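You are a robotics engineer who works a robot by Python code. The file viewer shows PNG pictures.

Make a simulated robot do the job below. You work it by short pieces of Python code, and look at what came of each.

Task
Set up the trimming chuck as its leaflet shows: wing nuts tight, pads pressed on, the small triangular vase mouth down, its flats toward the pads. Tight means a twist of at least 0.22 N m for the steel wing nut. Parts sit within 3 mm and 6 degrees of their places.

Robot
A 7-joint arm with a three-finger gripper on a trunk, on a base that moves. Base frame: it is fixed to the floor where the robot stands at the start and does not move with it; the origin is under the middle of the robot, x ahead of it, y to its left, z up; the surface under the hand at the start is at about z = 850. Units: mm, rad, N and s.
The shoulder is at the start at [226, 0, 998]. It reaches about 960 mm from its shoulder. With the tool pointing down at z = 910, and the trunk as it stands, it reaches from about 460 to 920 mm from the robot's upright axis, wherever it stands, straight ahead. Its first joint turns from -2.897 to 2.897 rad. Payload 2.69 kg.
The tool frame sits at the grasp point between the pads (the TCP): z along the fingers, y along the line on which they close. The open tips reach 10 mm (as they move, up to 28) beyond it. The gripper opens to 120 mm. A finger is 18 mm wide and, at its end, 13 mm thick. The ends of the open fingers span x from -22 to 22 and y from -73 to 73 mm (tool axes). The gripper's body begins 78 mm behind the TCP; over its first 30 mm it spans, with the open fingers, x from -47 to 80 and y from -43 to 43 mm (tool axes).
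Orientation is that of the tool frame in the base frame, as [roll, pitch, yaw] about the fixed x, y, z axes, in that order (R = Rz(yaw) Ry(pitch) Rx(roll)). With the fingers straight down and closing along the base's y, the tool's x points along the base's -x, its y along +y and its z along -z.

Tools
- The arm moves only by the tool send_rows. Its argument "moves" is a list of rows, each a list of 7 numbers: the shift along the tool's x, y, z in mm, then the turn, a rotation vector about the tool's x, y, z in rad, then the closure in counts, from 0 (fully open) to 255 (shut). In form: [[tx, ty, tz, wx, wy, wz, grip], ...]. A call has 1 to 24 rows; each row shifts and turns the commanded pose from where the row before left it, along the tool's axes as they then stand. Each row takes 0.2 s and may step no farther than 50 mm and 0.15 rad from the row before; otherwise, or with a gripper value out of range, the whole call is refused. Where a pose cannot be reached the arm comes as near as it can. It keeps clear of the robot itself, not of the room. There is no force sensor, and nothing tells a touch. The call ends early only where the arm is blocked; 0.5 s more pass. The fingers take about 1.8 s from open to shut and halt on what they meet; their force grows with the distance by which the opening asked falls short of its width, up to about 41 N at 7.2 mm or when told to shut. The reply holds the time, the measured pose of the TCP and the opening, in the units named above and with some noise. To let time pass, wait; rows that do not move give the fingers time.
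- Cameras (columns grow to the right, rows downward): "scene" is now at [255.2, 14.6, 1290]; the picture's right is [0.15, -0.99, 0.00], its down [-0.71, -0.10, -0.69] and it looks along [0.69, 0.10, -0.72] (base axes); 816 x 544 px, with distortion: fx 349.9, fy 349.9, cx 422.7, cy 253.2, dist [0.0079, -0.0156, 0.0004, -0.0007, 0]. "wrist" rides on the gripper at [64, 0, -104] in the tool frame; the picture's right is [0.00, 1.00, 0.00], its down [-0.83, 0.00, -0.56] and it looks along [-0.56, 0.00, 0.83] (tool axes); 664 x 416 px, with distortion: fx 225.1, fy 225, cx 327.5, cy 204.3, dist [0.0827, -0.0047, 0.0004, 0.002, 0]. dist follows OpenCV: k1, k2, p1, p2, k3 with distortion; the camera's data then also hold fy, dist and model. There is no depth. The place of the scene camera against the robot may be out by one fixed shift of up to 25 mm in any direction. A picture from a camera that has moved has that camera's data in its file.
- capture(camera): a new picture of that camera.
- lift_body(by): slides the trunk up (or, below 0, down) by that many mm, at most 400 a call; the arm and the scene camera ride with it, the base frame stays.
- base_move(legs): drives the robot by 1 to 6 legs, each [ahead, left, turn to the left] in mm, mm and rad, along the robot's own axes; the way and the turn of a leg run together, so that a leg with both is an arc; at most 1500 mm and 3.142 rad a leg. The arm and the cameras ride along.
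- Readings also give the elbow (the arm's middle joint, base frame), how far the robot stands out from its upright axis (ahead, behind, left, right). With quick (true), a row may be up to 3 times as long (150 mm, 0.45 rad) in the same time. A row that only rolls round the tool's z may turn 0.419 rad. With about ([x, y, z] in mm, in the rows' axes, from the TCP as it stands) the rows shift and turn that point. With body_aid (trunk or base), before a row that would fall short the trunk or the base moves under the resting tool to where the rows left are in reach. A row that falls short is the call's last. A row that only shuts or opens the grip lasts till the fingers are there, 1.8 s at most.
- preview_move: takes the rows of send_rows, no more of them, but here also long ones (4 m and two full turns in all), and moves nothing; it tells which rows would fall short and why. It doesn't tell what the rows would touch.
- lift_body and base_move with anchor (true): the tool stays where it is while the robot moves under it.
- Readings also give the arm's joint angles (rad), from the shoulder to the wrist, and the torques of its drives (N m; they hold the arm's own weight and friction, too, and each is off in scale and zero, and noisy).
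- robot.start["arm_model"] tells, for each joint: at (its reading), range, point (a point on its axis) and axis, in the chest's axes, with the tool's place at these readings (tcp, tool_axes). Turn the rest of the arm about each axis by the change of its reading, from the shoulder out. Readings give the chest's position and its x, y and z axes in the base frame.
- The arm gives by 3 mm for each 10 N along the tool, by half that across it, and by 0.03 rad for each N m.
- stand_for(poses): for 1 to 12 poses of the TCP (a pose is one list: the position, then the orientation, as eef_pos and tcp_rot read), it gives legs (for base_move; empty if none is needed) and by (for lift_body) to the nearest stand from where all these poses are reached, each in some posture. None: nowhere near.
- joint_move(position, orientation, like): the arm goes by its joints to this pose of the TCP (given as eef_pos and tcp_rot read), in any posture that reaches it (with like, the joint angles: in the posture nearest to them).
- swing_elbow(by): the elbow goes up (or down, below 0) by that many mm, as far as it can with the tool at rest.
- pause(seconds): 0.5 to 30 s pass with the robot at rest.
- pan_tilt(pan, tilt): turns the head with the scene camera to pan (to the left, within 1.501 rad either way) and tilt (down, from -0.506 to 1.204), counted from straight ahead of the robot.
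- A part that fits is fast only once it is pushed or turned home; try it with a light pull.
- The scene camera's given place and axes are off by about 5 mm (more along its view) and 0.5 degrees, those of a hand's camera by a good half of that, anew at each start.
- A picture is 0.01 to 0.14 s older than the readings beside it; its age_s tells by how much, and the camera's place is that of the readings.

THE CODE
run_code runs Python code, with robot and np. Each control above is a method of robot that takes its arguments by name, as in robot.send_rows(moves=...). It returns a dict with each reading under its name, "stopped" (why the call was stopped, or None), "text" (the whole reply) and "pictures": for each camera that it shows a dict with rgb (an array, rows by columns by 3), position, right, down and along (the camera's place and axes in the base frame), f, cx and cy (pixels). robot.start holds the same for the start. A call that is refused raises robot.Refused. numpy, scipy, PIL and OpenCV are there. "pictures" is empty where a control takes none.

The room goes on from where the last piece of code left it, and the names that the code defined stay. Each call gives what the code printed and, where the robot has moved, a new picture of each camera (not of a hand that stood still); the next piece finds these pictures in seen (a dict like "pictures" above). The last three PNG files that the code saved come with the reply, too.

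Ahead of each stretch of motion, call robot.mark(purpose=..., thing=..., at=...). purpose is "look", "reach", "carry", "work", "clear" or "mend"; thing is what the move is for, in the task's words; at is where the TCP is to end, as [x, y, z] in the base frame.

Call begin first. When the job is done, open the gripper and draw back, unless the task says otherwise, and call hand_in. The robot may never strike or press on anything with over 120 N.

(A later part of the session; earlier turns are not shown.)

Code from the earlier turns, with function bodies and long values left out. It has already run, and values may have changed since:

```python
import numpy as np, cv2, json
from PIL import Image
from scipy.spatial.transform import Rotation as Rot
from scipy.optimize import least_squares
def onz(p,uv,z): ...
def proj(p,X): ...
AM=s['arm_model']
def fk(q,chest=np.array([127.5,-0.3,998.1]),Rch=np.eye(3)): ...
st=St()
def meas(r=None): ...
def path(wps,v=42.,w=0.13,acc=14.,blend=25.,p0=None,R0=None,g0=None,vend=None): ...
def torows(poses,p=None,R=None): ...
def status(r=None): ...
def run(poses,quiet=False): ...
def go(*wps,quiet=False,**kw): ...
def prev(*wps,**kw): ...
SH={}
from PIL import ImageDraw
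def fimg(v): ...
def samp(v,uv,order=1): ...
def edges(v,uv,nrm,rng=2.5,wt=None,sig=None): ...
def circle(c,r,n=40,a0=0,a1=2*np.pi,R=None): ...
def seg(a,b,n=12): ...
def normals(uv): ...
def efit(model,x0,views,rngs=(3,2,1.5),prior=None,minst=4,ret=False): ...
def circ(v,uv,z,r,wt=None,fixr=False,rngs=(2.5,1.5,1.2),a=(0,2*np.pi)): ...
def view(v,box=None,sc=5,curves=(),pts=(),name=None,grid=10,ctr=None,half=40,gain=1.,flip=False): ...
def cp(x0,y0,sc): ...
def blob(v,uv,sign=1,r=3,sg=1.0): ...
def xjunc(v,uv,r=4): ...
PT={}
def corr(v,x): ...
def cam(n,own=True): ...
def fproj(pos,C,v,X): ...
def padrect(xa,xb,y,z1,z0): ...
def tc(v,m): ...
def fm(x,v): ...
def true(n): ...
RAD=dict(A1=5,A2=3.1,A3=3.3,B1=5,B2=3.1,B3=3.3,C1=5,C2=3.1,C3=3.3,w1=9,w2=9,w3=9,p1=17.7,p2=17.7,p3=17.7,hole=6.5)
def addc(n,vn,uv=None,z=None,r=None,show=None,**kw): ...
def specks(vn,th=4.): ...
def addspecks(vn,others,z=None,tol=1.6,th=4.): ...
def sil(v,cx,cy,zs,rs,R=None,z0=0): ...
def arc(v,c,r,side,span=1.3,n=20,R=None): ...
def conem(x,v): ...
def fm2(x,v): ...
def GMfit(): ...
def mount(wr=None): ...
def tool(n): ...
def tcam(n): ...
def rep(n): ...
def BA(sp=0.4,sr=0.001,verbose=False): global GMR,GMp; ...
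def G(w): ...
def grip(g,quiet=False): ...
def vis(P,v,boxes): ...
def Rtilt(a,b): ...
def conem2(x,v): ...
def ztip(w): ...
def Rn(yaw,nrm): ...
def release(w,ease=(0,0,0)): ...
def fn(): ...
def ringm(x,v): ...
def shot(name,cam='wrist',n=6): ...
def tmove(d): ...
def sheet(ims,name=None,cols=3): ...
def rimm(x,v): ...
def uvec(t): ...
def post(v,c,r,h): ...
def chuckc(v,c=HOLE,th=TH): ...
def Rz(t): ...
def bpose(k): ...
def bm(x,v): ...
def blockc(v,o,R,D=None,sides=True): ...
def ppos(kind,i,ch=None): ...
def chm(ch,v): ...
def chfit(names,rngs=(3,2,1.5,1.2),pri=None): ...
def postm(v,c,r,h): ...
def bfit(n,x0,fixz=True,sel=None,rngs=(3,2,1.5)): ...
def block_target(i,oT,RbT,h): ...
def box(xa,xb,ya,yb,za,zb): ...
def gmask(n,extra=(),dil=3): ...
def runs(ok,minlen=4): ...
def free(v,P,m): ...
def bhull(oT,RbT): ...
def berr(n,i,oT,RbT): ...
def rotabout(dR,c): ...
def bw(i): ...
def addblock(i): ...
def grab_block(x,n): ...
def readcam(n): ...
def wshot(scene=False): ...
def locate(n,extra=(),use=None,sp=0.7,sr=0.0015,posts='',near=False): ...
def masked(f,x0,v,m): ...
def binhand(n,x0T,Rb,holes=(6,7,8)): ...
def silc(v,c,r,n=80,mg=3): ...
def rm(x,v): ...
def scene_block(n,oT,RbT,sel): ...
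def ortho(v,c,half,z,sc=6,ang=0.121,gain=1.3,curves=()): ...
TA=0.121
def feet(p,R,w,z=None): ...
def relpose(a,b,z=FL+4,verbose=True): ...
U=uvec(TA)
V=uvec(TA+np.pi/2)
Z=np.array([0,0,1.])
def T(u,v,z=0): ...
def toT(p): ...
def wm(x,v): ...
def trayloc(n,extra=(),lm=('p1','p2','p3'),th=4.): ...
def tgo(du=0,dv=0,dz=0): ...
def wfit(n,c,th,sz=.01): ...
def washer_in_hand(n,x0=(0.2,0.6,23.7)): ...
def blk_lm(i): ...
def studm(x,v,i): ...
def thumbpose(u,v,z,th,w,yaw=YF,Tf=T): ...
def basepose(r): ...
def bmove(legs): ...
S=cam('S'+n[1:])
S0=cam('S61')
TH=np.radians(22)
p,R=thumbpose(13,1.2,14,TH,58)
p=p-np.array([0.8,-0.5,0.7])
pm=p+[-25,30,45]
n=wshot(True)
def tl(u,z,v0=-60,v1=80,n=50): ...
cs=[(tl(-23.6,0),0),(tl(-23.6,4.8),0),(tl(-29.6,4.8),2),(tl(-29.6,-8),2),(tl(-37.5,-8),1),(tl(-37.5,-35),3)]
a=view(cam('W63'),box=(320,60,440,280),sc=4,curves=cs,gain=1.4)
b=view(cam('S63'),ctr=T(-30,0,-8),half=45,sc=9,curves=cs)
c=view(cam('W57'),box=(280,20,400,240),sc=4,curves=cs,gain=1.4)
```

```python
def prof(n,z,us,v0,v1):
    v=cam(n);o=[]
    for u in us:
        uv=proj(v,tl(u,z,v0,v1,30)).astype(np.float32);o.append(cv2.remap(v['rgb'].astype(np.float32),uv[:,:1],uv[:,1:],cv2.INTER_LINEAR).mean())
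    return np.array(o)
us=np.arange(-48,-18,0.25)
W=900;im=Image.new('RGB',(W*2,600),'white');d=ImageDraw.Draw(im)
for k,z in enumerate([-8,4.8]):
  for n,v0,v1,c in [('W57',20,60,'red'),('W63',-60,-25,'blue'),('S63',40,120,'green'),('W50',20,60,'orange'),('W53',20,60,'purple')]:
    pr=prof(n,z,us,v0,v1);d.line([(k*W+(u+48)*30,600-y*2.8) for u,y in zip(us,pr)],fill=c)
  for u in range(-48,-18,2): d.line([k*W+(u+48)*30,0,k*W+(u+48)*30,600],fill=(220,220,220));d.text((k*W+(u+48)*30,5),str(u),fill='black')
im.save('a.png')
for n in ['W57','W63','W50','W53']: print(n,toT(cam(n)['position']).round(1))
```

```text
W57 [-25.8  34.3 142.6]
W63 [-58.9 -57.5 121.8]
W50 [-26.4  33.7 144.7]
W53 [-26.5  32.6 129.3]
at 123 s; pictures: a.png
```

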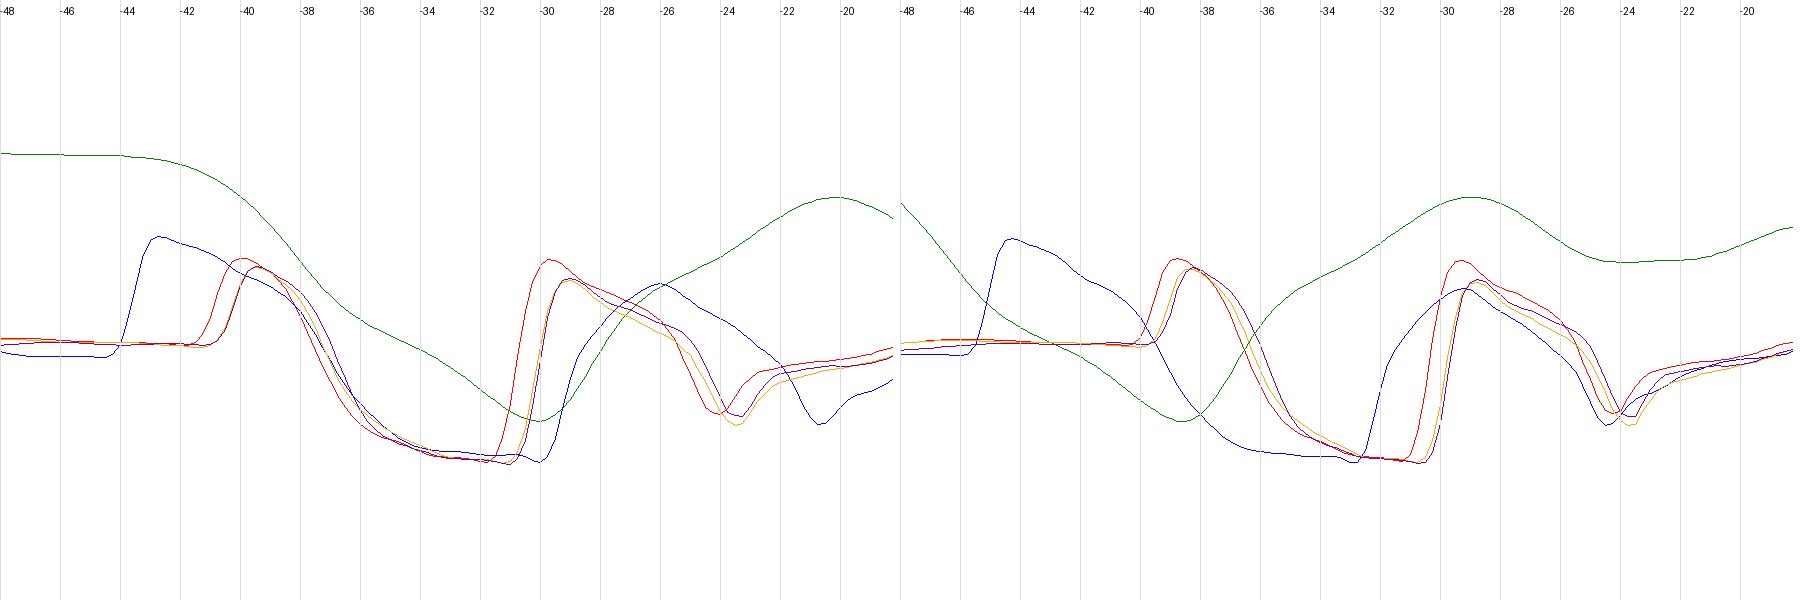

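```python
def linkR(q):
    R=np.eye(3);Rs=[]
    for i in range(7):
        a=np.array(AM['axis'][i],float);a/=np.linalg.norm(a);R=R@Rot.from_rotvec(a*(q[i]-AM['at'][i])).as_matrix();Rs.append(R)
    return Rs
def greg(q):
    t,Rt,pts,ax=fk(np.array(q));Rs=linkR(q);Y=np.zeros((7,21))
    for j in range(7):
        for i in range(j+1): Y[i,3*j:3*j+3]=np.cross(Z,ax[i])@Rs[j]
    return Y
L=st.log[:-1];Ys=np.array([greg(l[3]['joint angles']) for l in L]);Ts=np.array([l[3]['joint torques'] for l in L])
def gres(x): return np.r_[((Ys@x[:21]+x[21:]-Ts)/np.array([.4,.4,.4,.4,.1,.1,.05])).ravel(),x[:21]/10,x[21:]/0.3]
GX=least_squares(gres,np.zeros(28),loss='cauchy').x;print(GX[12:].round(2))
def fext(r=None,pt=(0,0,28)):
    r=r or st.last;q=r['joint angles'];e=np.array(r['joint torques'])-greg(q)@GX[:21]-GX[21:];t,Rt,pts,ax=fk(np.array(q));c=t+Rt@np.array(pt,float)
    J=np.array([np.cross(ax[i],c-pts[i])/1000 for i in range(7)]);w=1/np.array([.4,.5,.5,.5,.15,.15,.1]);F=-np.linalg.lstsq(J*w[:,None],e*w,rcond=None)[0]
    return F,e
for l in st.log[-16:]:
    F,e=fext(l[3]);print(toT(l[0]).round(0),'F(u,v,z)',np.array([F@U,F@V,F[2]]).round(1),e.round(2))
print(sorted([(round(float(np.degrees(np.arccos(-l[1][2,2]))),1),l[3]['joint torques'][4:]) for l in st.log])[-8:])
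```

```text
[-0.43 -6.12  1.71 -0.09  0.02 -1.04 -0.02  0.03 -1.04 -0.17  0.01 -0.01  1.72  0.01  0.    0.08]
[-27.  96.  44.] F(u,v,z) [-0.2  0.1  1.8] [-0.34 -0.43 -0.08  0.78  0.1  -0.06  0.02]
[-27.  95.  27.] F(u,v,z) [-0.6  0.7  6. ] [-0.2  -0.41  1.21  0.88  0.11 -0.23 -0.02]
[-27.  95.  27.] F(u,v,z) [2.3 0.6 2.6] [ 0.42  0.08  0.96  1.07 -0.63 -0.06 -0.02]
[-27.  95.  27.] F(u,v,z) [ 2.6 -0.2  1.6] [ 0.1  -0.07  0.82  0.99 -0.69  0.14 -0.03]
[-29.  95.  32.] F(u,v,z) [ 0.4 -0.3 -1.2] [ 0.08  0.48 -0.37  0.26 -0.06  0.1  -0.  ]
[-29.  95.  32.] F(u,v,z) [ 0.  -0.1 -1.2] [ 0.08  0.08 -0.63  0.31  0.05  0.04  0.02]
[-28.  96.  27.] F(u,v,z) [1.  0.3 1.8] [-0.22  0.22  0.37  0.94 -0.28 -0.1   0.04]
[-28.  96.  27.] F(u,v,z) [3.2 0.3 1.8] [ 0.15 -0.47  0.69  1.35 -0.84  0.05  0.02]
[-28.  96.  41.] F(u,v,z) [ 0.2 -0.3 -0.8] [ 0.    0.21 -0.38  0.33 -0.01  0.1  -0.02]
[ -8. 379.  99.] F(u,v,z) [ 0.1  0.1 -1.1] [ 0.13 -0.01 -0.37 -0.24 -0.02  0.03 -0.04]
[ -8. 378.  71.] F(u,v,z) [-0.2  0.4 -1. ] [ 0.3   0.42 -0.34  0.22 -0.05 -0.07 -0.05]
[ -8. 379.  65.] F(u,v,z) [-0.2 -0.2 -0.1] [-0.16 -0.07 -0.08 -0.15  0.07 -0.05 -0.03]
[ -8. 379.  61.] F(u,v,z) [0.7 3.2 0.5] [ 0.7  -0.3   0.33  0.66 -0.86 -0.2  -0.03]
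[ -8. 379. 106.] F(u,v,z) [ 0.9  0.  -0.5] [-0.41  0.42 -0.02  0.31 -0.09  0.16  0.03]
[-84. 385. 106.] F(u,v,z) [ 0.4  0.1 -0.5] [-0.15  0.6  -0.01  0.3  -0.05  0.07  0.02]
[-24.   2.  26.] F(u,v,z) [-10.    9.9  10.5] [ 1.8  -1.21  1.06 -1.42  2.02 -2.32 -0.17]
code95:20: RuntimeWarning: invalid value encountered in arccos
  print(sorted([(round(float(np.degrees(np.arccos(-l[1][2,2]))),1),l[3]['joint torques'][4:]) for l in st.log])[-8:])
[(0.0, [0.05, 0.33, 0.12]), (0.0, [0.06, -0.06, 0.04]), (0.0, [0.07, -0.22, 0.05]), (0.0, [0.13, -0.26, 0.04]), (0.0, [0.48, -0.03, 0.07]), (0.0, [0.67, -0.14, 0.16]), (0.0, [0.92, 0.22, 0.08]), (22.0, [2.99, -2.16, -0.09])]
at 123 s; pictures: none, as the robot has not moved
```

```python
off=np.array([0.8,-0.3,0.7])
WC=68
p1,R=thumbpose(12.5,1.6,15,TH,WC);p2,_=thumbpose(12.5,1.6,4.5,TH,WC)
robot.mark(purpose='reach',thing='washer',at=list(p2-off))
run([((st.p+p1-off)/2+[0,0,1.5],R,G(63)),(p1-off,R,G(WC))]+path([(p2-off,R,G(WC))],v=5,acc=3,p0=p1-off,R0=R,g0=G(WC)))
def frep(r=None):
    F,e=fext(r);print('F(u,v,z)',np.array([F@U,F@V,F[2]]).round(1),e.round(2))
frep()
def thumb(n):
    p,R=tool(n);w=st.last['gripper_width'];return toT(p+R@np.array([0,-w/2,ztip(w)-2]))
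n=wshot();trayloc(n);print('thumb edge',thumb(n))
x,cs=wfit(n,(0.1,1.6,1.6),0)
view(cam(n),box=(230,100,430,260),sc=6,curves=cs,name='a.png',gain=1.4)
```

```text
t 124.9 pos [ 494.1 -119.2  871.6] err [2.357 0.188 1.398] roterr [0.003 0.003 0.007] w 67.2 stop None
  q [-0.834, 1.864, 1.339, 2.478, 1.583, 1.567, -0.237] tau [-0.41, 15.0, -10.1, -2.28, 0.94, 0.14, 0.04] chest z 997.9
F(u,v,z) [-0.4  0.1  1.9] [-0.24 -0.85  0.31  0.33 -0.04 -0.03 -0.04]
W64 tool [ 495.12 -119.59  871.33] tool-cmd [ 3.37 -0.2   1.13] [1.9 2.  6.7] | read-tool [-1.   0.4  0.3]
trayloc W64 17 pts, med res 0.2 shift [-0.32  1.03 -0.2 ]
   tool in tray axes [-25.59   2.45  14.13] tool-cmd [3.06 0.83 0.93]
thumb edge [14.533  2.788  4.411]
washer [ 0.111  1.55   1.6   -0.022  0.003  8.488] 0.25 in tool [  1.132 -19.163  21.212]
at 125 s; pictures: scene, wrist, a.png
```

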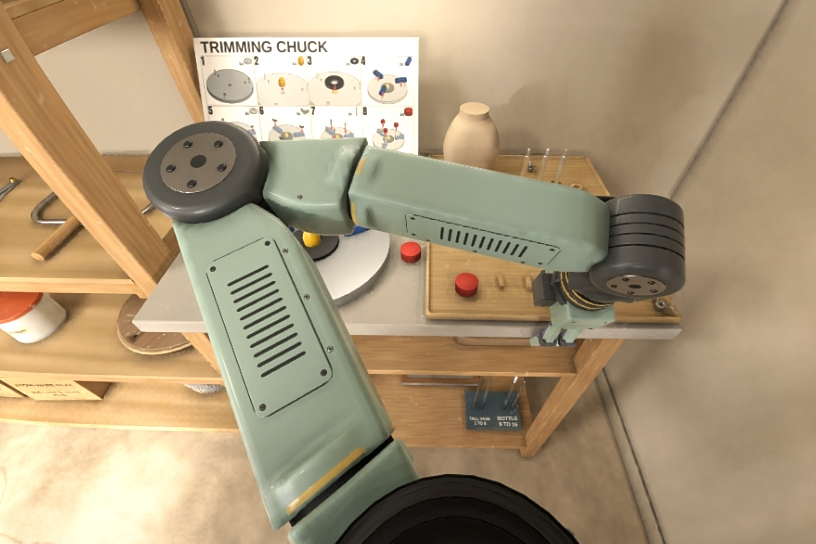

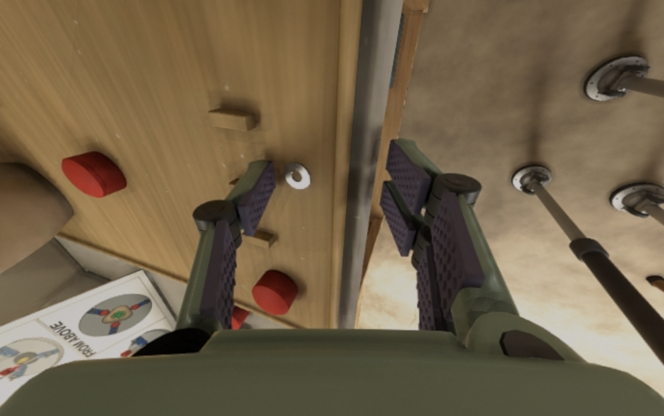

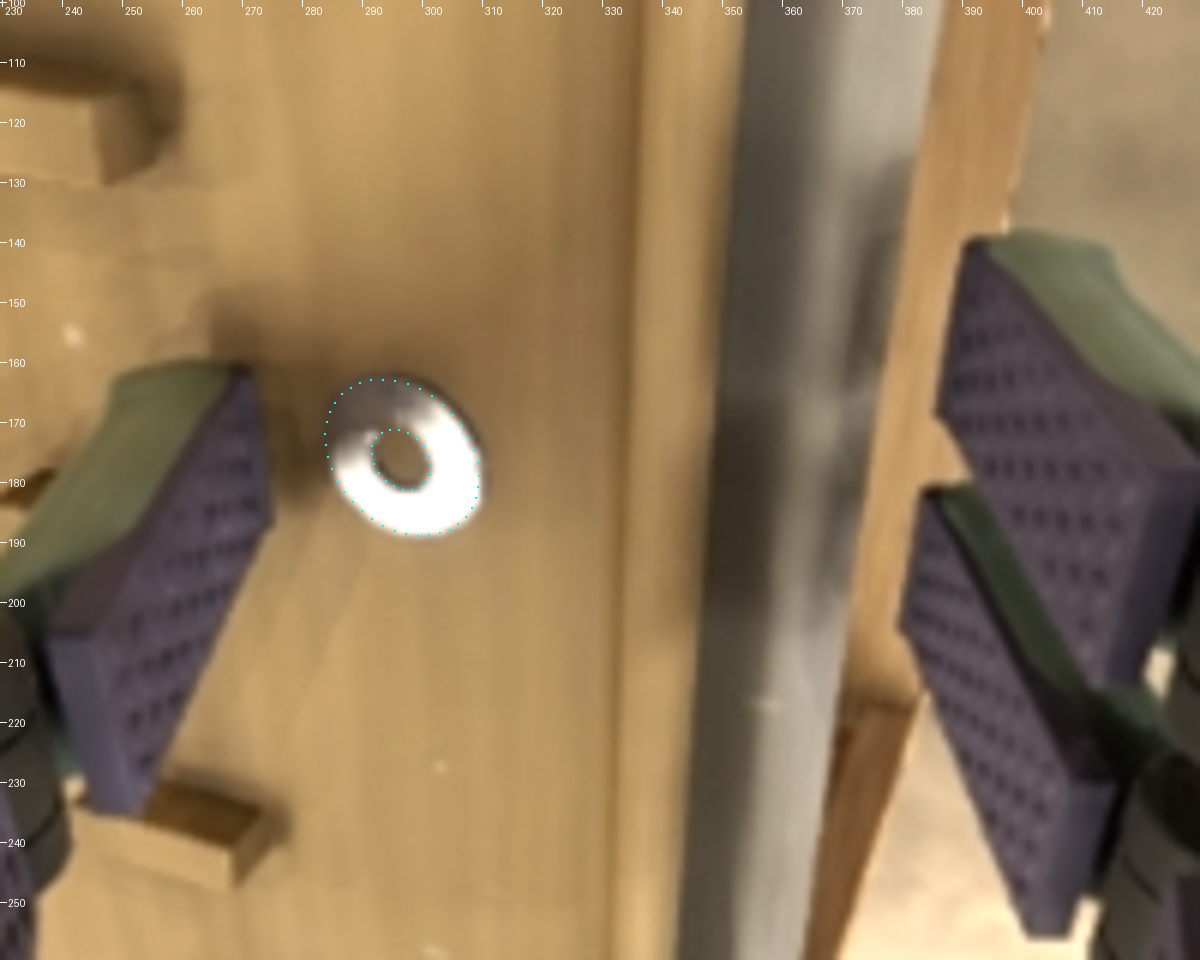

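```python
robot.mark(purpose='work',thing='washer',at=list(tgo(-16,-1,-3.6)))
go((tgo(-2,-0.8,-3.6),st.R,st.g),(tgo(-16,-1,-3.6),st.R,st.g),v=3.5,acc=2,blend=1)
frep();n=wshot();trayloc(n);print('thumb edge',thumb(n))
x,cs=wfit(n,(thumb(n)[0]-9,1.6,1.6),0)
view(cam(n),box=(230,110,380,230),sc=8,curves=cs+[(tl(-23.6,0,-20,20),1)],name='a.png',gain=1.4)
```

```text
t 126.7 pos [ 478.4 -121.   869.3] err [2.42  1.312 2.698] roterr [ 0.001 -0.005  0.009] w 67.5 stop None
  q [-0.822, 1.864, 1.325, 2.517, 1.574, 1.581, -0.29] tau [0.18, 15.07, -8.89, -2.19, -0.31, 0.01, 0.08] chest z 996.7
F(u,v,z) [ 3.7 -0.6  2.5] [ 0.35 -0.47  1.17  0.5  -1.29 -0.2   0.  ]
W65 tool [ 478.8  -121.13  868.34] tool-cmd [2.82 1.18 1.74] [ 0.7 -4.1  8.6] | read-tool [-0.4  0.1  1. ]
trayloc W65 17 pts, med res 0.13 shift [0.61 0.26 0.11]
   tool in tray axes [-41.15   2.01  11.45] tool-cmd [3.42 1.44 1.85]
thumb edge [-0.852  2.336  2.054]
washer [-9.958  1.476  1.6   -0.008  0.004  8.501] 0.23 in tool [  0.787 -25.143  20.92 ]
at 127 s; pictures: scene, wrist, a.png
```

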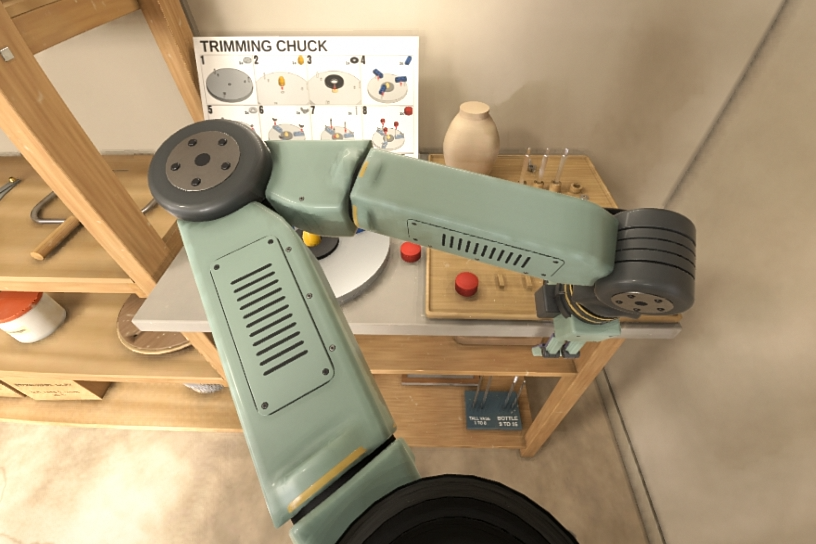

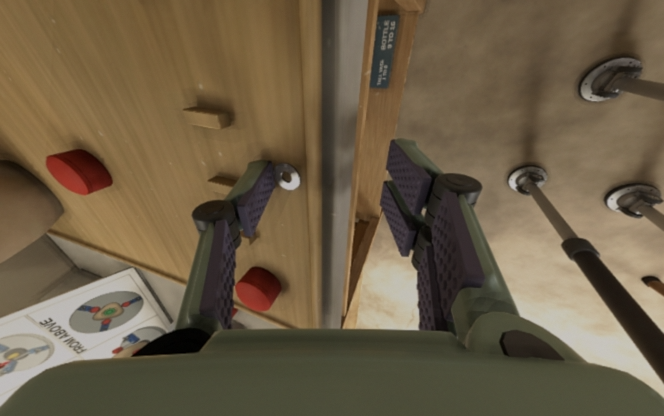

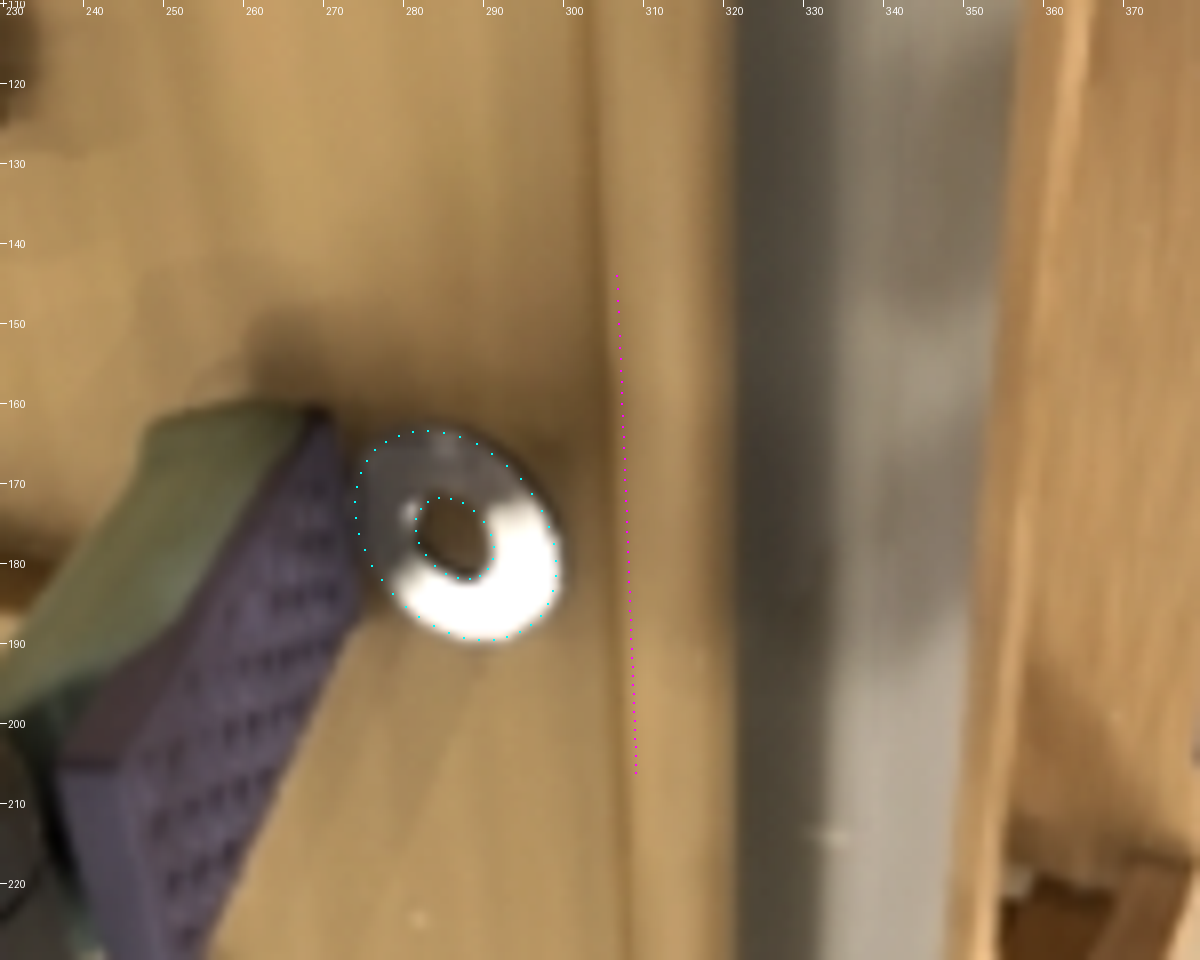

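```python
pA=tgo(-5.5,0,0)
robot.mark(purpose='work',thing='washer',at=list(pA-3.3*U+11.7*Z))
ps=[(tgo(-2.5),st.R,st.g),(tgo(-4.7),st.R,st.g),(pA,st.R,st.g),(pA,st.R,st.g)]+[(pA+U*du+Z*dz,st.R,st.g) for du,dz in [(-0.5,4.9),(-1.7,8.9),(-3.3,11.7)]]
run(ps)
frep();n=wshot();trayloc(n);print('thumb edge',thumb(n))
view(cam(n),box=(230,110,380,230),sc=8,curves=[(tl(-23.6,0,-20,20),1)],name='a.png',gain=1.4)
```

```text
t 128.4 pos [ 471.2 -122.2  880.3] err [3.955 1.174 1.998] roterr [0.001 0.003 0.009] w 67.2 stop None
  q [-0.822, 1.878, 1.279, 2.524, 1.525, 1.595, -0.297] tau [-0.21, 15.14, -9.87, -3.12, 0.7, 0.33, 0.13] chest z 996.7
F(u,v,z) [ 1.  -0.6 -0.6] [-0.04 -0.1  -0.02  0.02 -0.27  0.11  0.05]
W66 tool [ 470.78 -122.06  879.7 ] tool-cmd [3.53 1.32 1.4 ] [2.1 3.  8.2] | read-tool [ 0.4 -0.1  0.6]
trayloc W66 16 pts, med res 0.16 shift [-0.17 -0.33  0.02]
   tool in tray axes [-50.07   1.56  22.72] tool-cmd [3.36 0.98 1.41]
thumb edge [-9.956  1.892 12.971]
at 128 s; pictures: scene, wrist, a.png
```

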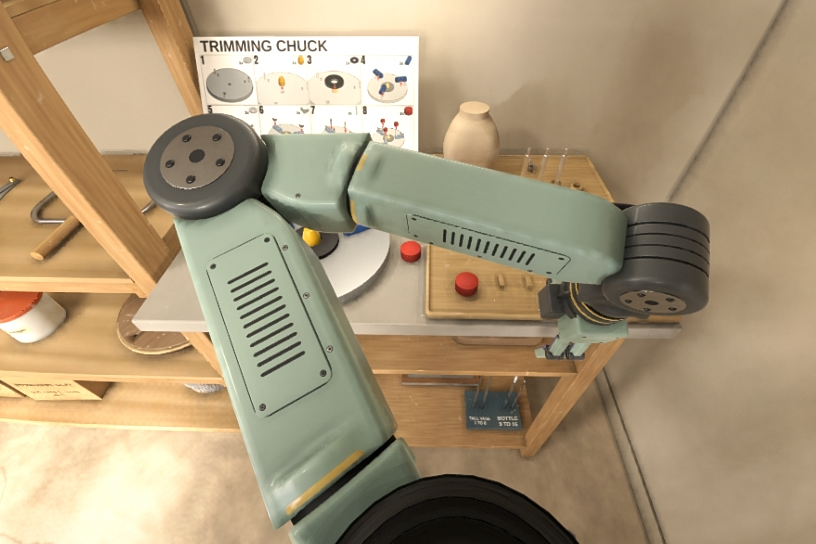

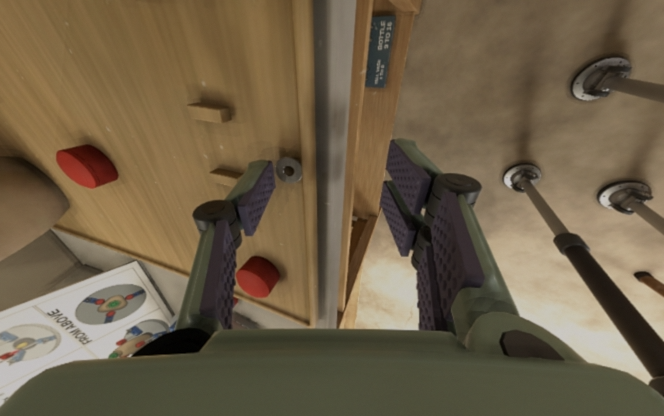

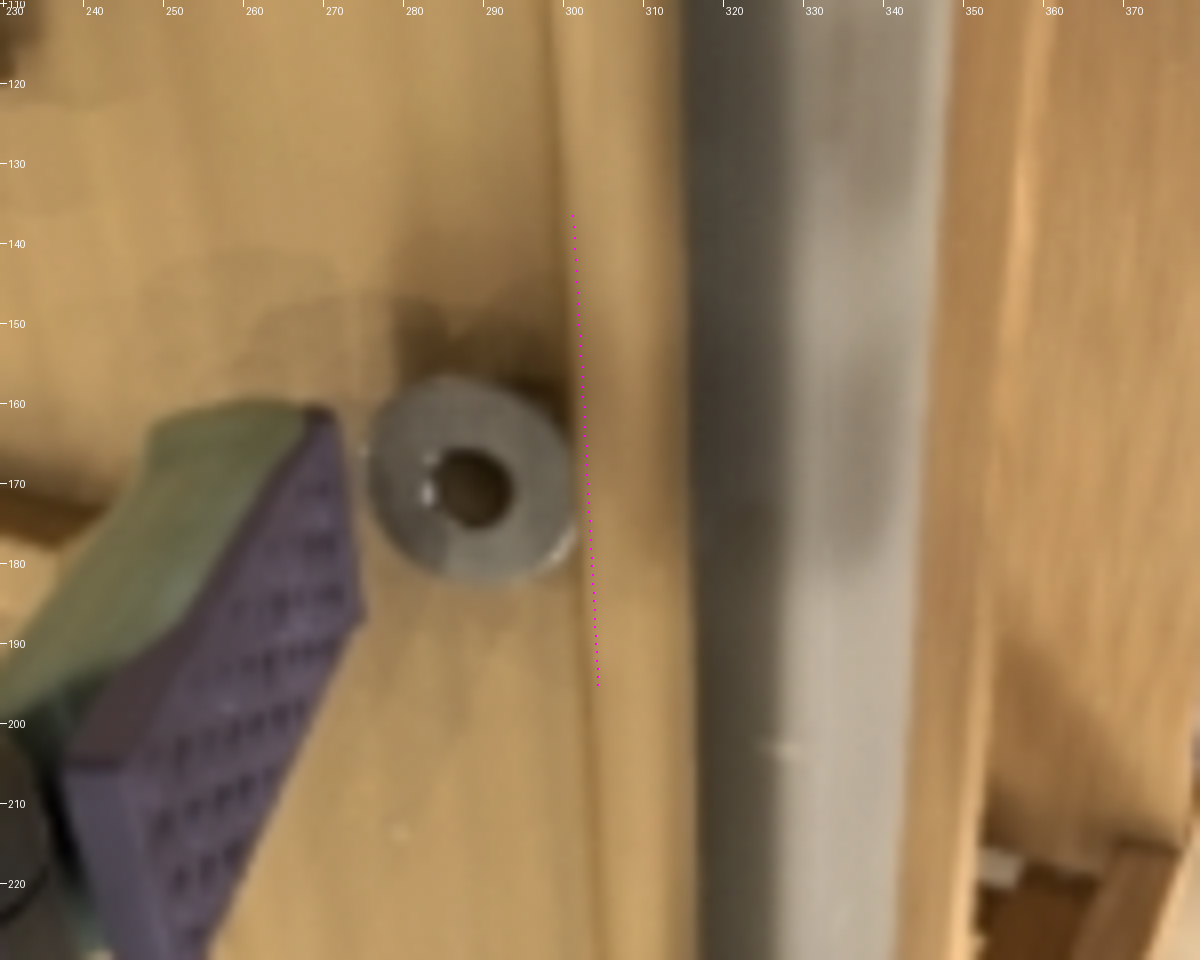

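```python
def wfit2(n,c,th,prior=(3,3,3,.4,.1,.05),Tf=None,A=None):
    v=cam(n);Tf=Tf or T;A=TA if A is None else A
    def f(x,v):
        R=Rz(A)@Rot.from_euler('y',-x[3]).as_matrix()@Rot.from_euler('x',x[4]).as_matrix();o=Tf(*x[:3]);return [(circle(o,x[5],40,R=R),None),(circle(o,3.3,20,R=R),None)]
    x,rms=efit(f,[*c,th,0,8.8],[v],(4,2.5,1.5),prior=list(prior));print('washer',x.round(2),'tilt deg',np.degrees(x[3]).round(1),round(rms,2));return x,[c for c,_ in f(x,v)]
ims=[]
for c,th in [((-14.6,1.5,1.6),0),((-16.5,1.5,6),0.55)]:
    x,cs=wfit2('W66',c,th);ims.append(view(cam('W66'),box=(255,135,325,200),sc=12,curves=cs,gain=1.6))
sheet(ims,'a.png',2)
```

```text
washer [-16.26   0.63   5.27   0.21   0.05   8.82] tilt deg 12.3 0.4
washer [-16.66   0.26   5.92   0.2    0.04   8.81] tilt deg 11.7 0.38
at 128 s; pictures: a.png
```

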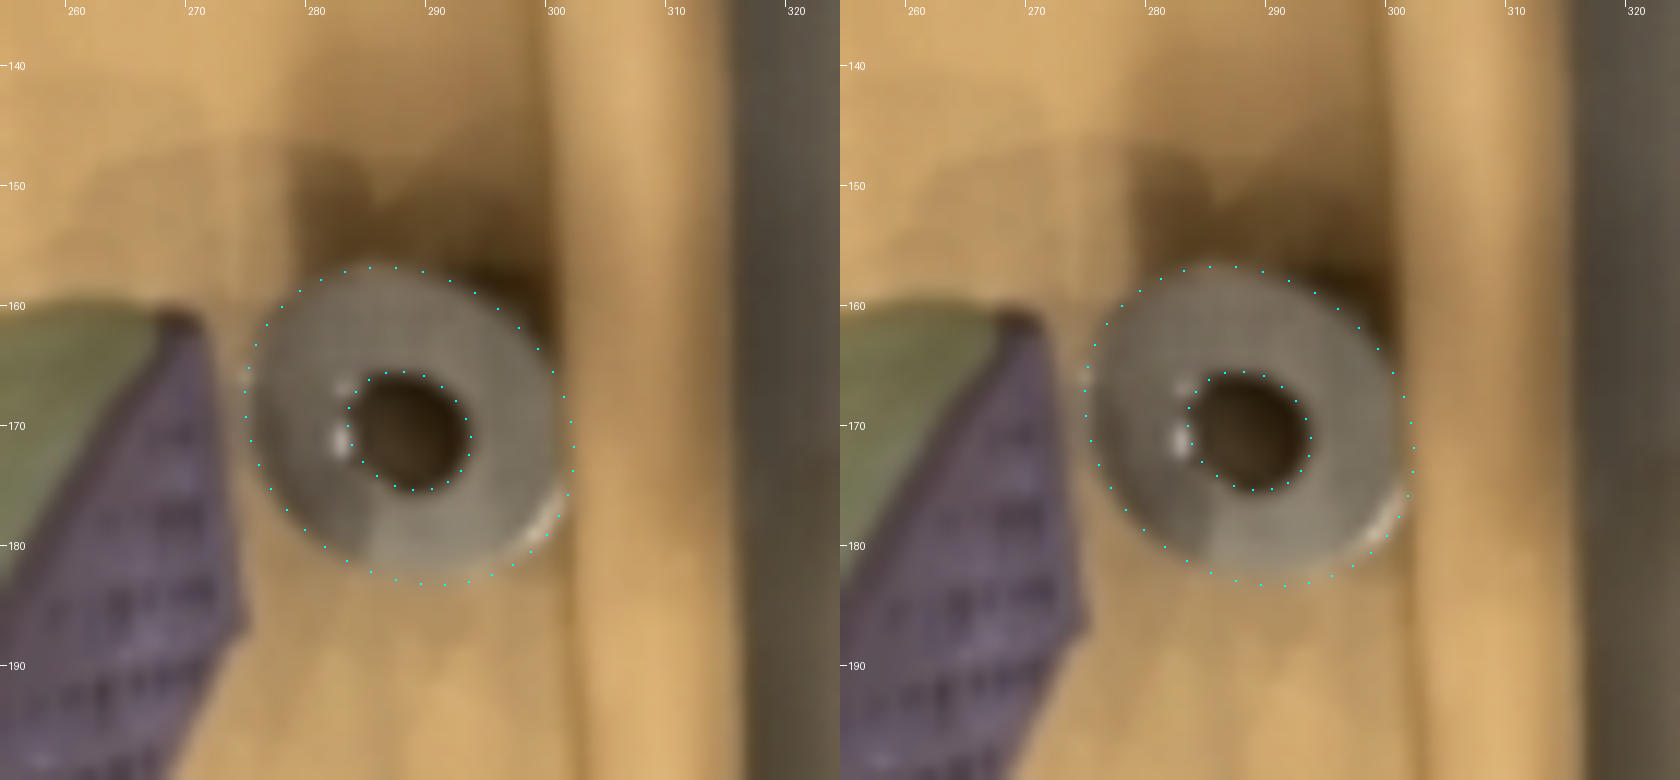

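```python
def crankfit(n,phi,v0=1.2,uw=-23.6,Tf=None,A=None,a=2.2,pw=0.3):
    v=cam(n);Tf=Tf or T;A=TA if A is None else A
    def f(x,v):
        R=Rz(A)@Rot.from_euler('y',-x[0]).as_matrix()@Rot.from_euler('x',x[2]).as_matrix()
        o=Tf(x[3]+9*np.cos(x[0]),x[1],x[4]+1.6*np.cos(x[0])+9*np.sin(x[0]));return [(circle(o,x[5],36,-a,a,R=R),None),(circle(o,x[6],20,R=R),None)]
    x,rms=efit(f,[phi,v0,0,uw,0,8.8,3.3],[v],(3,2,1.5),prior=[.3,3,.1,pw,.3,.2,.2]);print('phi',np.degrees(x[0]).round(1),x.round(2),round(rms,3));return x,[c for c,_ in f(x,v)]
ims=[]
for phi in (0.15,0.4,0.6,0.85):
    x,cs=crankfit('W66',phi);ims.append(view(cam('W66'),box=(255,135,325,200),sc=6,curves=cs,gain=1.6))
sheet(ims,'a.png',4)
```

```text
phi 12.0 [  0.21   1.69   0.08 -23.76  -0.08   8.84   3.33] 0.336
phi 13.2 [  0.23   1.6    0.08 -23.81  -0.12   8.74   3.31] 0.332
phi 13.2 [  0.23   1.6    0.08 -23.81  -0.12   8.74   3.31] 0.335
phi 57.9 [  1.01  -1.54   0.63 -23.06   0.11   8.02   3.12] 0.48
at 128 s; pictures: a.png
```

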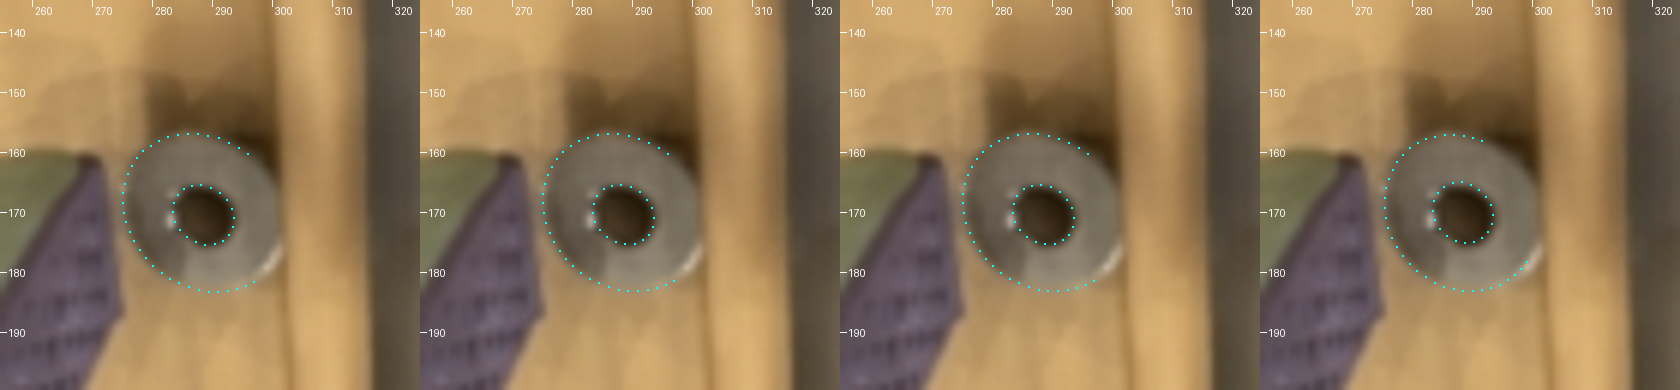

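```python
n=wshot(True);trayloc(n);v=cam(n)
ims=[]
for phi in (0,13,25,35):
    ph=np.radians(phi);R=Rz(TA)@Rot.from_euler('y',-ph).as_matrix();o=T(-23.6+9*np.cos(ph),1.5,1.6*np.cos(ph)+9*np.sin(ph))
    ims.append(view(v,box=(260,140,315,195),sc=8,curves=[circle(o,9,40,R=R),circle(o,3.3,20,R=R),(circle(o-1.6*R[:,2],9,40,R=R),1)],gain=1.6))
ims.append(view(v,box=(260,140,315,195),sc=8,gain=1.8))
ims.append(view(cam('S'+n[1:]),ctr=T(-15,1.5,5),half=22,sc=10))
sheet(ims,'a.png',4);frep()
```

```text
W67 tool [ 470.78 -122.06  879.7 ] tool-cmd [3.53 1.32 1.4 ] [2.1 3.  8.2] | read-tool [ 0.4 -0.1  0.6]
trayloc W67 16 pts, med res 0.16 shift [-0.17 -0.34 -0.02]
   tool in tray axes [-50.07   1.56  22.68] tool-cmd [3.37 0.98 1.38]
F(u,v,z) [ 1.  -0.6 -0.6] [-0.04 -0.1  -0.02  0.02 -0.27  0.11  0.05]
at 128 s; pictures: a.png
```

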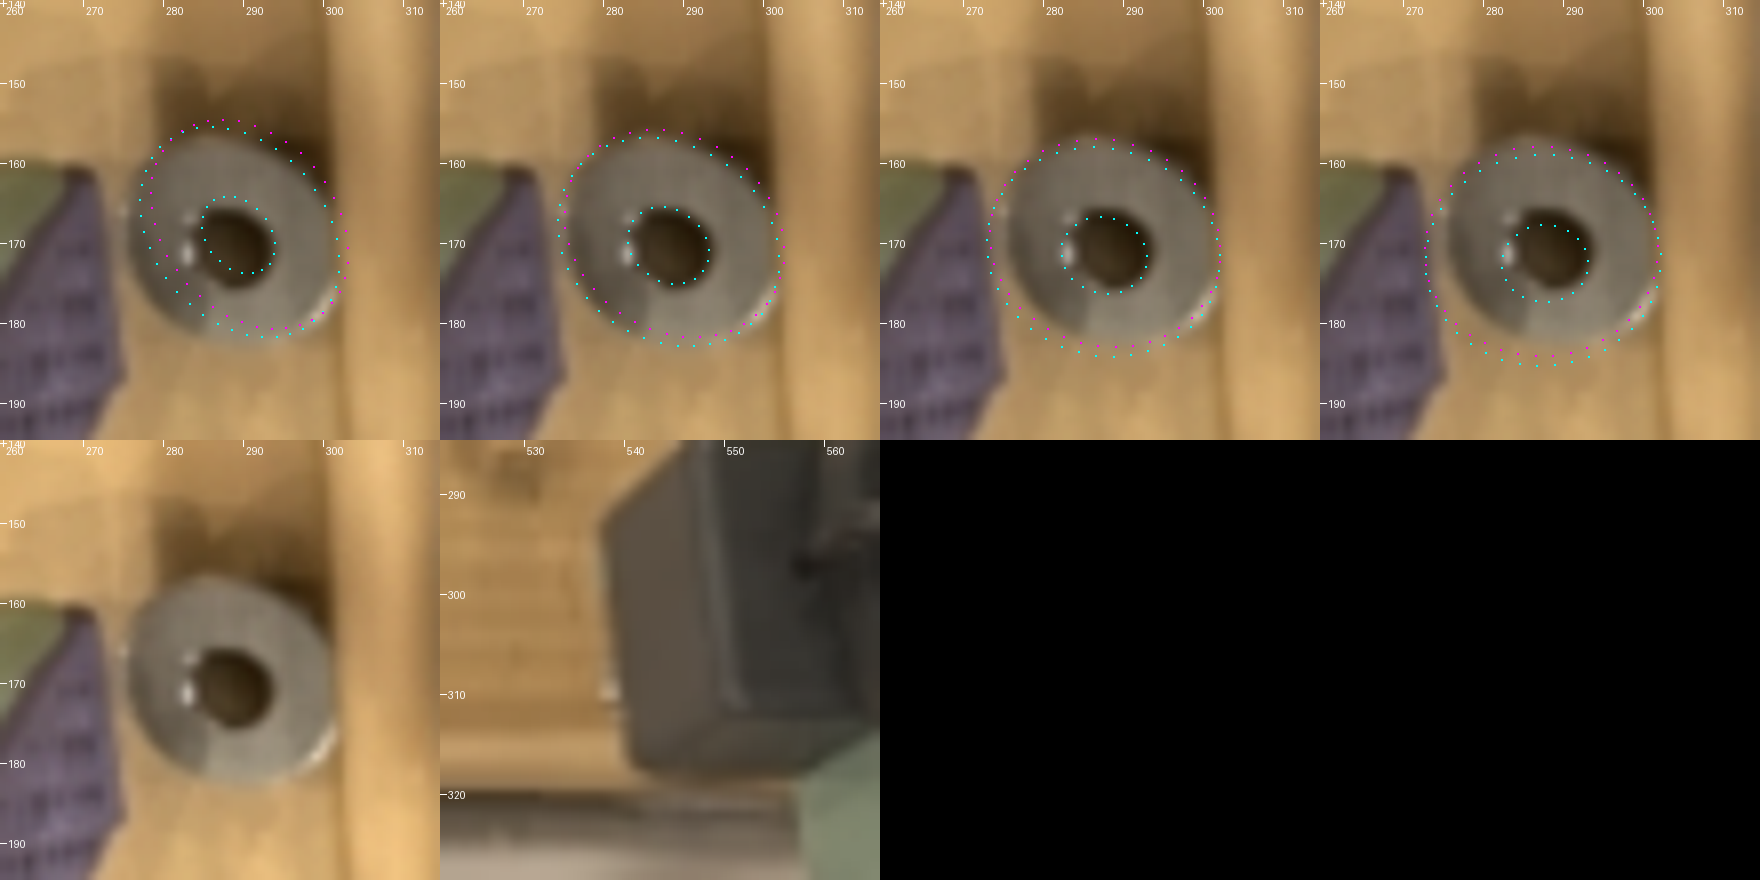

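```python
print({k:v for k,v in SH['W67'].items() if k in('age_s','clock')})
r=robot.pause(seconds=0.5);st.last=r;status();frep()
n=wshot();trayloc(n);print('thumb edge',thumb(n))
x,cs=crankfit(n,0.1)
view(cam(n),box=(250,130,330,200),sc=10,curves=cs,name='a.png',gain=1.6)
```

```text
{'age_s': 0.043}
t 128.9 pos [ 471.4 -122.2  880. ] err [4.155 1.174 1.698] roterr [0.002 0.004 0.009] w 67.2 stop None
  q [-0.822, 1.878, 1.281, 2.522, 1.525, 1.595, -0.297] tau [-0.02, 14.91, -9.89, -3.26, 0.8, 0.27, 0.07] chest z 996.7
F(u,v,z) [ 0.6 -0.2 -0.2] [ 0.15 -0.35 -0.03 -0.14 -0.16  0.05 -0.01]
W68 tool [ 470.98 -122.09  879.4 ] tool-cmd [3.74 1.29 1.1 ] [2.8 3.5 8.3] | read-tool [ 0.4 -0.1  0.6]
trayloc W68 16 pts, med res 0.16 shift [-0.2  -0.32  0.03]
   tool in tray axes [-49.9    1.53  22.43] tool-cmd [3.54 0.97 1.13]
thumb edge [-9.784  1.874 12.675]
phi 0.5 [  0.01   1.15   0.06 -23.6   -0.02   8.35   3.4 ] 0.243
at 129 s; pictures: scene, wrist, a.png
```

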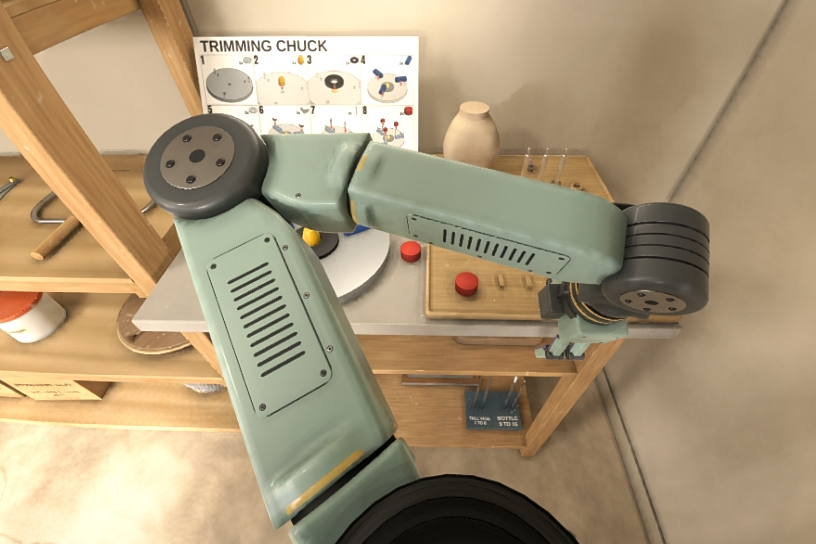

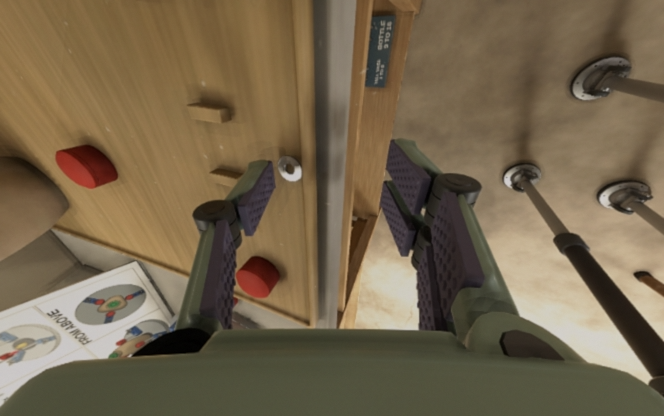

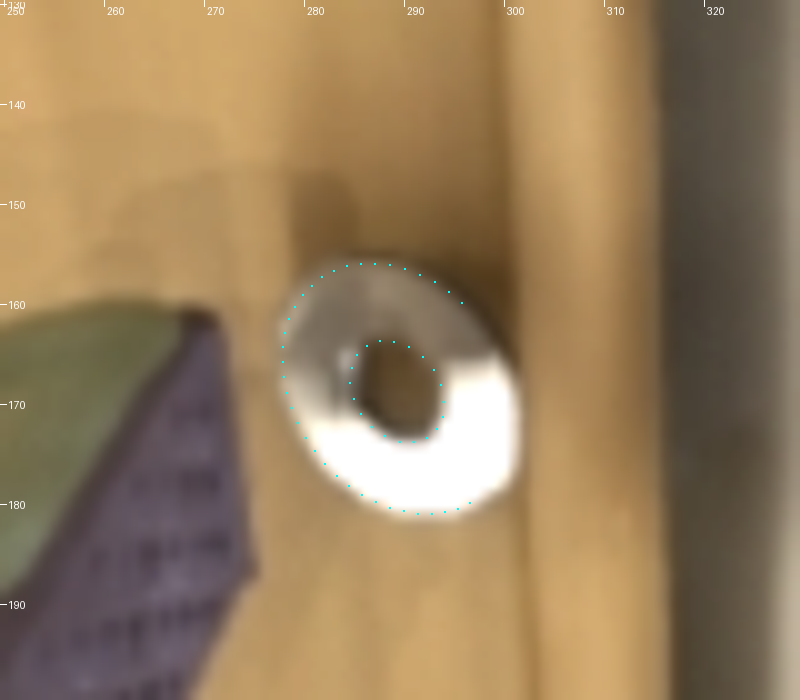

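```python
import math
def sim2d(beta0,mu,om0=0.,T_=0.45,dt=1e-5,Hr=4.8):
    # mm, s, unit mass; u>0 inside; rim u in [-6,0]; ang = direction foot->top
    L,t=9.,0.8;I=23.2;g=9810.;k=2e7;c=4e3
    a=math.pi/2+beta0;e=(math.cos(a),math.sin(a));n=(e[1],-e[0])  # n points inward/up
    fu=Hr*math.tan(beta0);x=fu+L*e[0]+t*n[0];z=L*e[1]+t*n[1];om=om0;vx=vz=0.;umin=x
    mem={}
    for it in range(int(T_/dt)):
        ca,sa=math.cos(a),math.sin(a);Fx=0;Fz=-g;M=0;cts=[]
        for i,(s1,s2) in enumerate(((L,t),(L,-t),(-L,t),(-L,-t))):
            px=x+s1*ca-s2*sa;pz=z+s1*sa+s2*ca
            if px>-0.5 and pz<0: cts.append((i,px,pz,0,1,-pz))
            if -6<px<0 and pz<Hr:
                if Hr-pz<-px: cts.append((i+4,px,pz,0,1,Hr-pz))
                else: cts.append((i+8,px,pz,1,0,-px))
        for j,(px,pz) in enumerate(((0,Hr),(-6,Hr))):
            s1=(px-x)*ca+(pz-z)*sa;s2=-(px-x)*sa+(pz-z)*ca
            if abs(s1)<L and abs(s2)<t:
                sg=-1 if s2>0 else 1;cts.append((20+j,px,pz,-sa*sg,ca*sg,t-abs(s2)))
        for key,px,pz,nx,nz,d in cts:
            rx,rz=px-x,pz-z;ux=vx-om*rz;uz=vz+om*rx;N=max(0,k*d-c*(ux*nx+uz*nz));vt=-ux*nz+uz*nx;f=max(-mu*N,min(mu*N,-1e4*vt))
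            fx=N*nx-f*nz;fz=N*nz+f*nx;Fx+=fx;Fz+=fz;M+=rx*fz-rz*fx
        vx+=Fx*dt;vz+=Fz*dt;om+=M/I*dt;x+=vx*dt;z+=vz*dt;a+=om*dt;umin=min(umin,x)
        if z<-5: break
    return round(x,1),round(z,1),round(180-math.degrees(a),1),round(umin,1)
for mu in (0.25,0.5,0.8,1.1):
    print(mu,[sim2d(np.radians(b),mu,T_=0.35) for b in (10,20,30)])
x,cs=wfit('W68',(-14.6,1.2,1.6),0)
```

```text
0.25 [(0.0, 9.0, 79.4, 0.0), (6.0, 3.6, 18.5, -1.2), (6.6, 3.5, 17.8, -1.2)]
0.5 [(0.0, 9.0, 79.4, 0.0), (1.1, 5.1, 29.1, -1.2), (1.1, 5.1, 29.2, -1.2)]
0.8 [(0.0, 9.0, 79.4, 0.0), (-0.7, 8.7, 68.6, -0.7), (-1.1, 5.6, 0.0, -1.2)]
1.1 [(0.0, 9.0, 79.4, 0.0), (-0.7, 8.7, 68.6, -0.7), (-2.0, 5.6, 0.0, -2.0)]
washer [-14.561   1.27    1.6    -0.013   0.04    8.412] 0.24 in tool [  0.598 -25.04   32.49 ]
at 129 s; pictures: none, as the robot has not moved
```

```python
OFF=np.array([3.3,1.0,1.1]);WC=47
def tp(u,z,v=1.3,w=None,th=TH):
    p,R=thumbpose(u,v,z,th,WC if w is None else w);return p-OFF,R
p1,R=tp(-2.6,9);p2,_=tp(-3.2,1.3)
robot.mark(purpose='mend',thing='washer',at=list(p2))
go((p1,R,G(WC)),(p2,R,G(WC),3),v=6,acc=3,blend=2)
frep();n=wshot();trayloc(n);print('thumb edge',thumb(n))
x,cs=wfit(n,(-14.6,1.2,1.6),0)
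view(cam(n),box=(250,130,400,220),sc=8,curves=cs,name='a.png',gain=1.4)
arcp=[(-23.75+r*np.cos(np.radians(a)),1.8+r*np.sin(np.radians(a))) for a,r in [(12,16.6),(25,16.3),(38,16.1),(51,16.1),(64,16.3),(77,16.6),(90,16.9)]]+[(-27,18.7),(-29.6,18.4),(-31.5,18.0)]
print(robot.preview_move(moves=torows([(*tp(u,z),st.g) for u,z in arcp]))['text'])
```

```text
t 130.5 pos [ 484.7 -120.   876. ] err [2.1   1.798 3.576] roterr [ 0.002 -0.     0.006] w 46.6 stop None
  q [-0.829, 1.868, 1.312, 2.496, 1.56, 1.583, -0.26] tau [0.27, 14.19, -7.79, -2.41, 0.5, 0.12, -0.02] chest z 996.8
F(u,v,z) [-1.   0.2  7.6] [ 0.44 -1.42  2.4   0.42 -0.48 -0.07 -0.1 ]
W69 tool [ 485.15 -119.82  875.25] tool-cmd [2.55 1.98 2.83] [ 1.5 -0.5  7.2] | read-tool [-0.4 -0.2  0.7]
trayloc W69 16 pts, med res 0.19 shift [ 0.36 -0.27 -0.46]
   tool in tray axes [-35.     2.04  17.79] tool-cmd [2.91 1.7  2.37]
thumb edge [-3.695  2.253  2.453]
washer [-14.334   1.399   1.6    -0.015  -0.008   8.548] 0.2 in tool [  0.787 -13.109  22.743]
every row is in reach
at 131 s; pictures: scene, wrist, a.png
```

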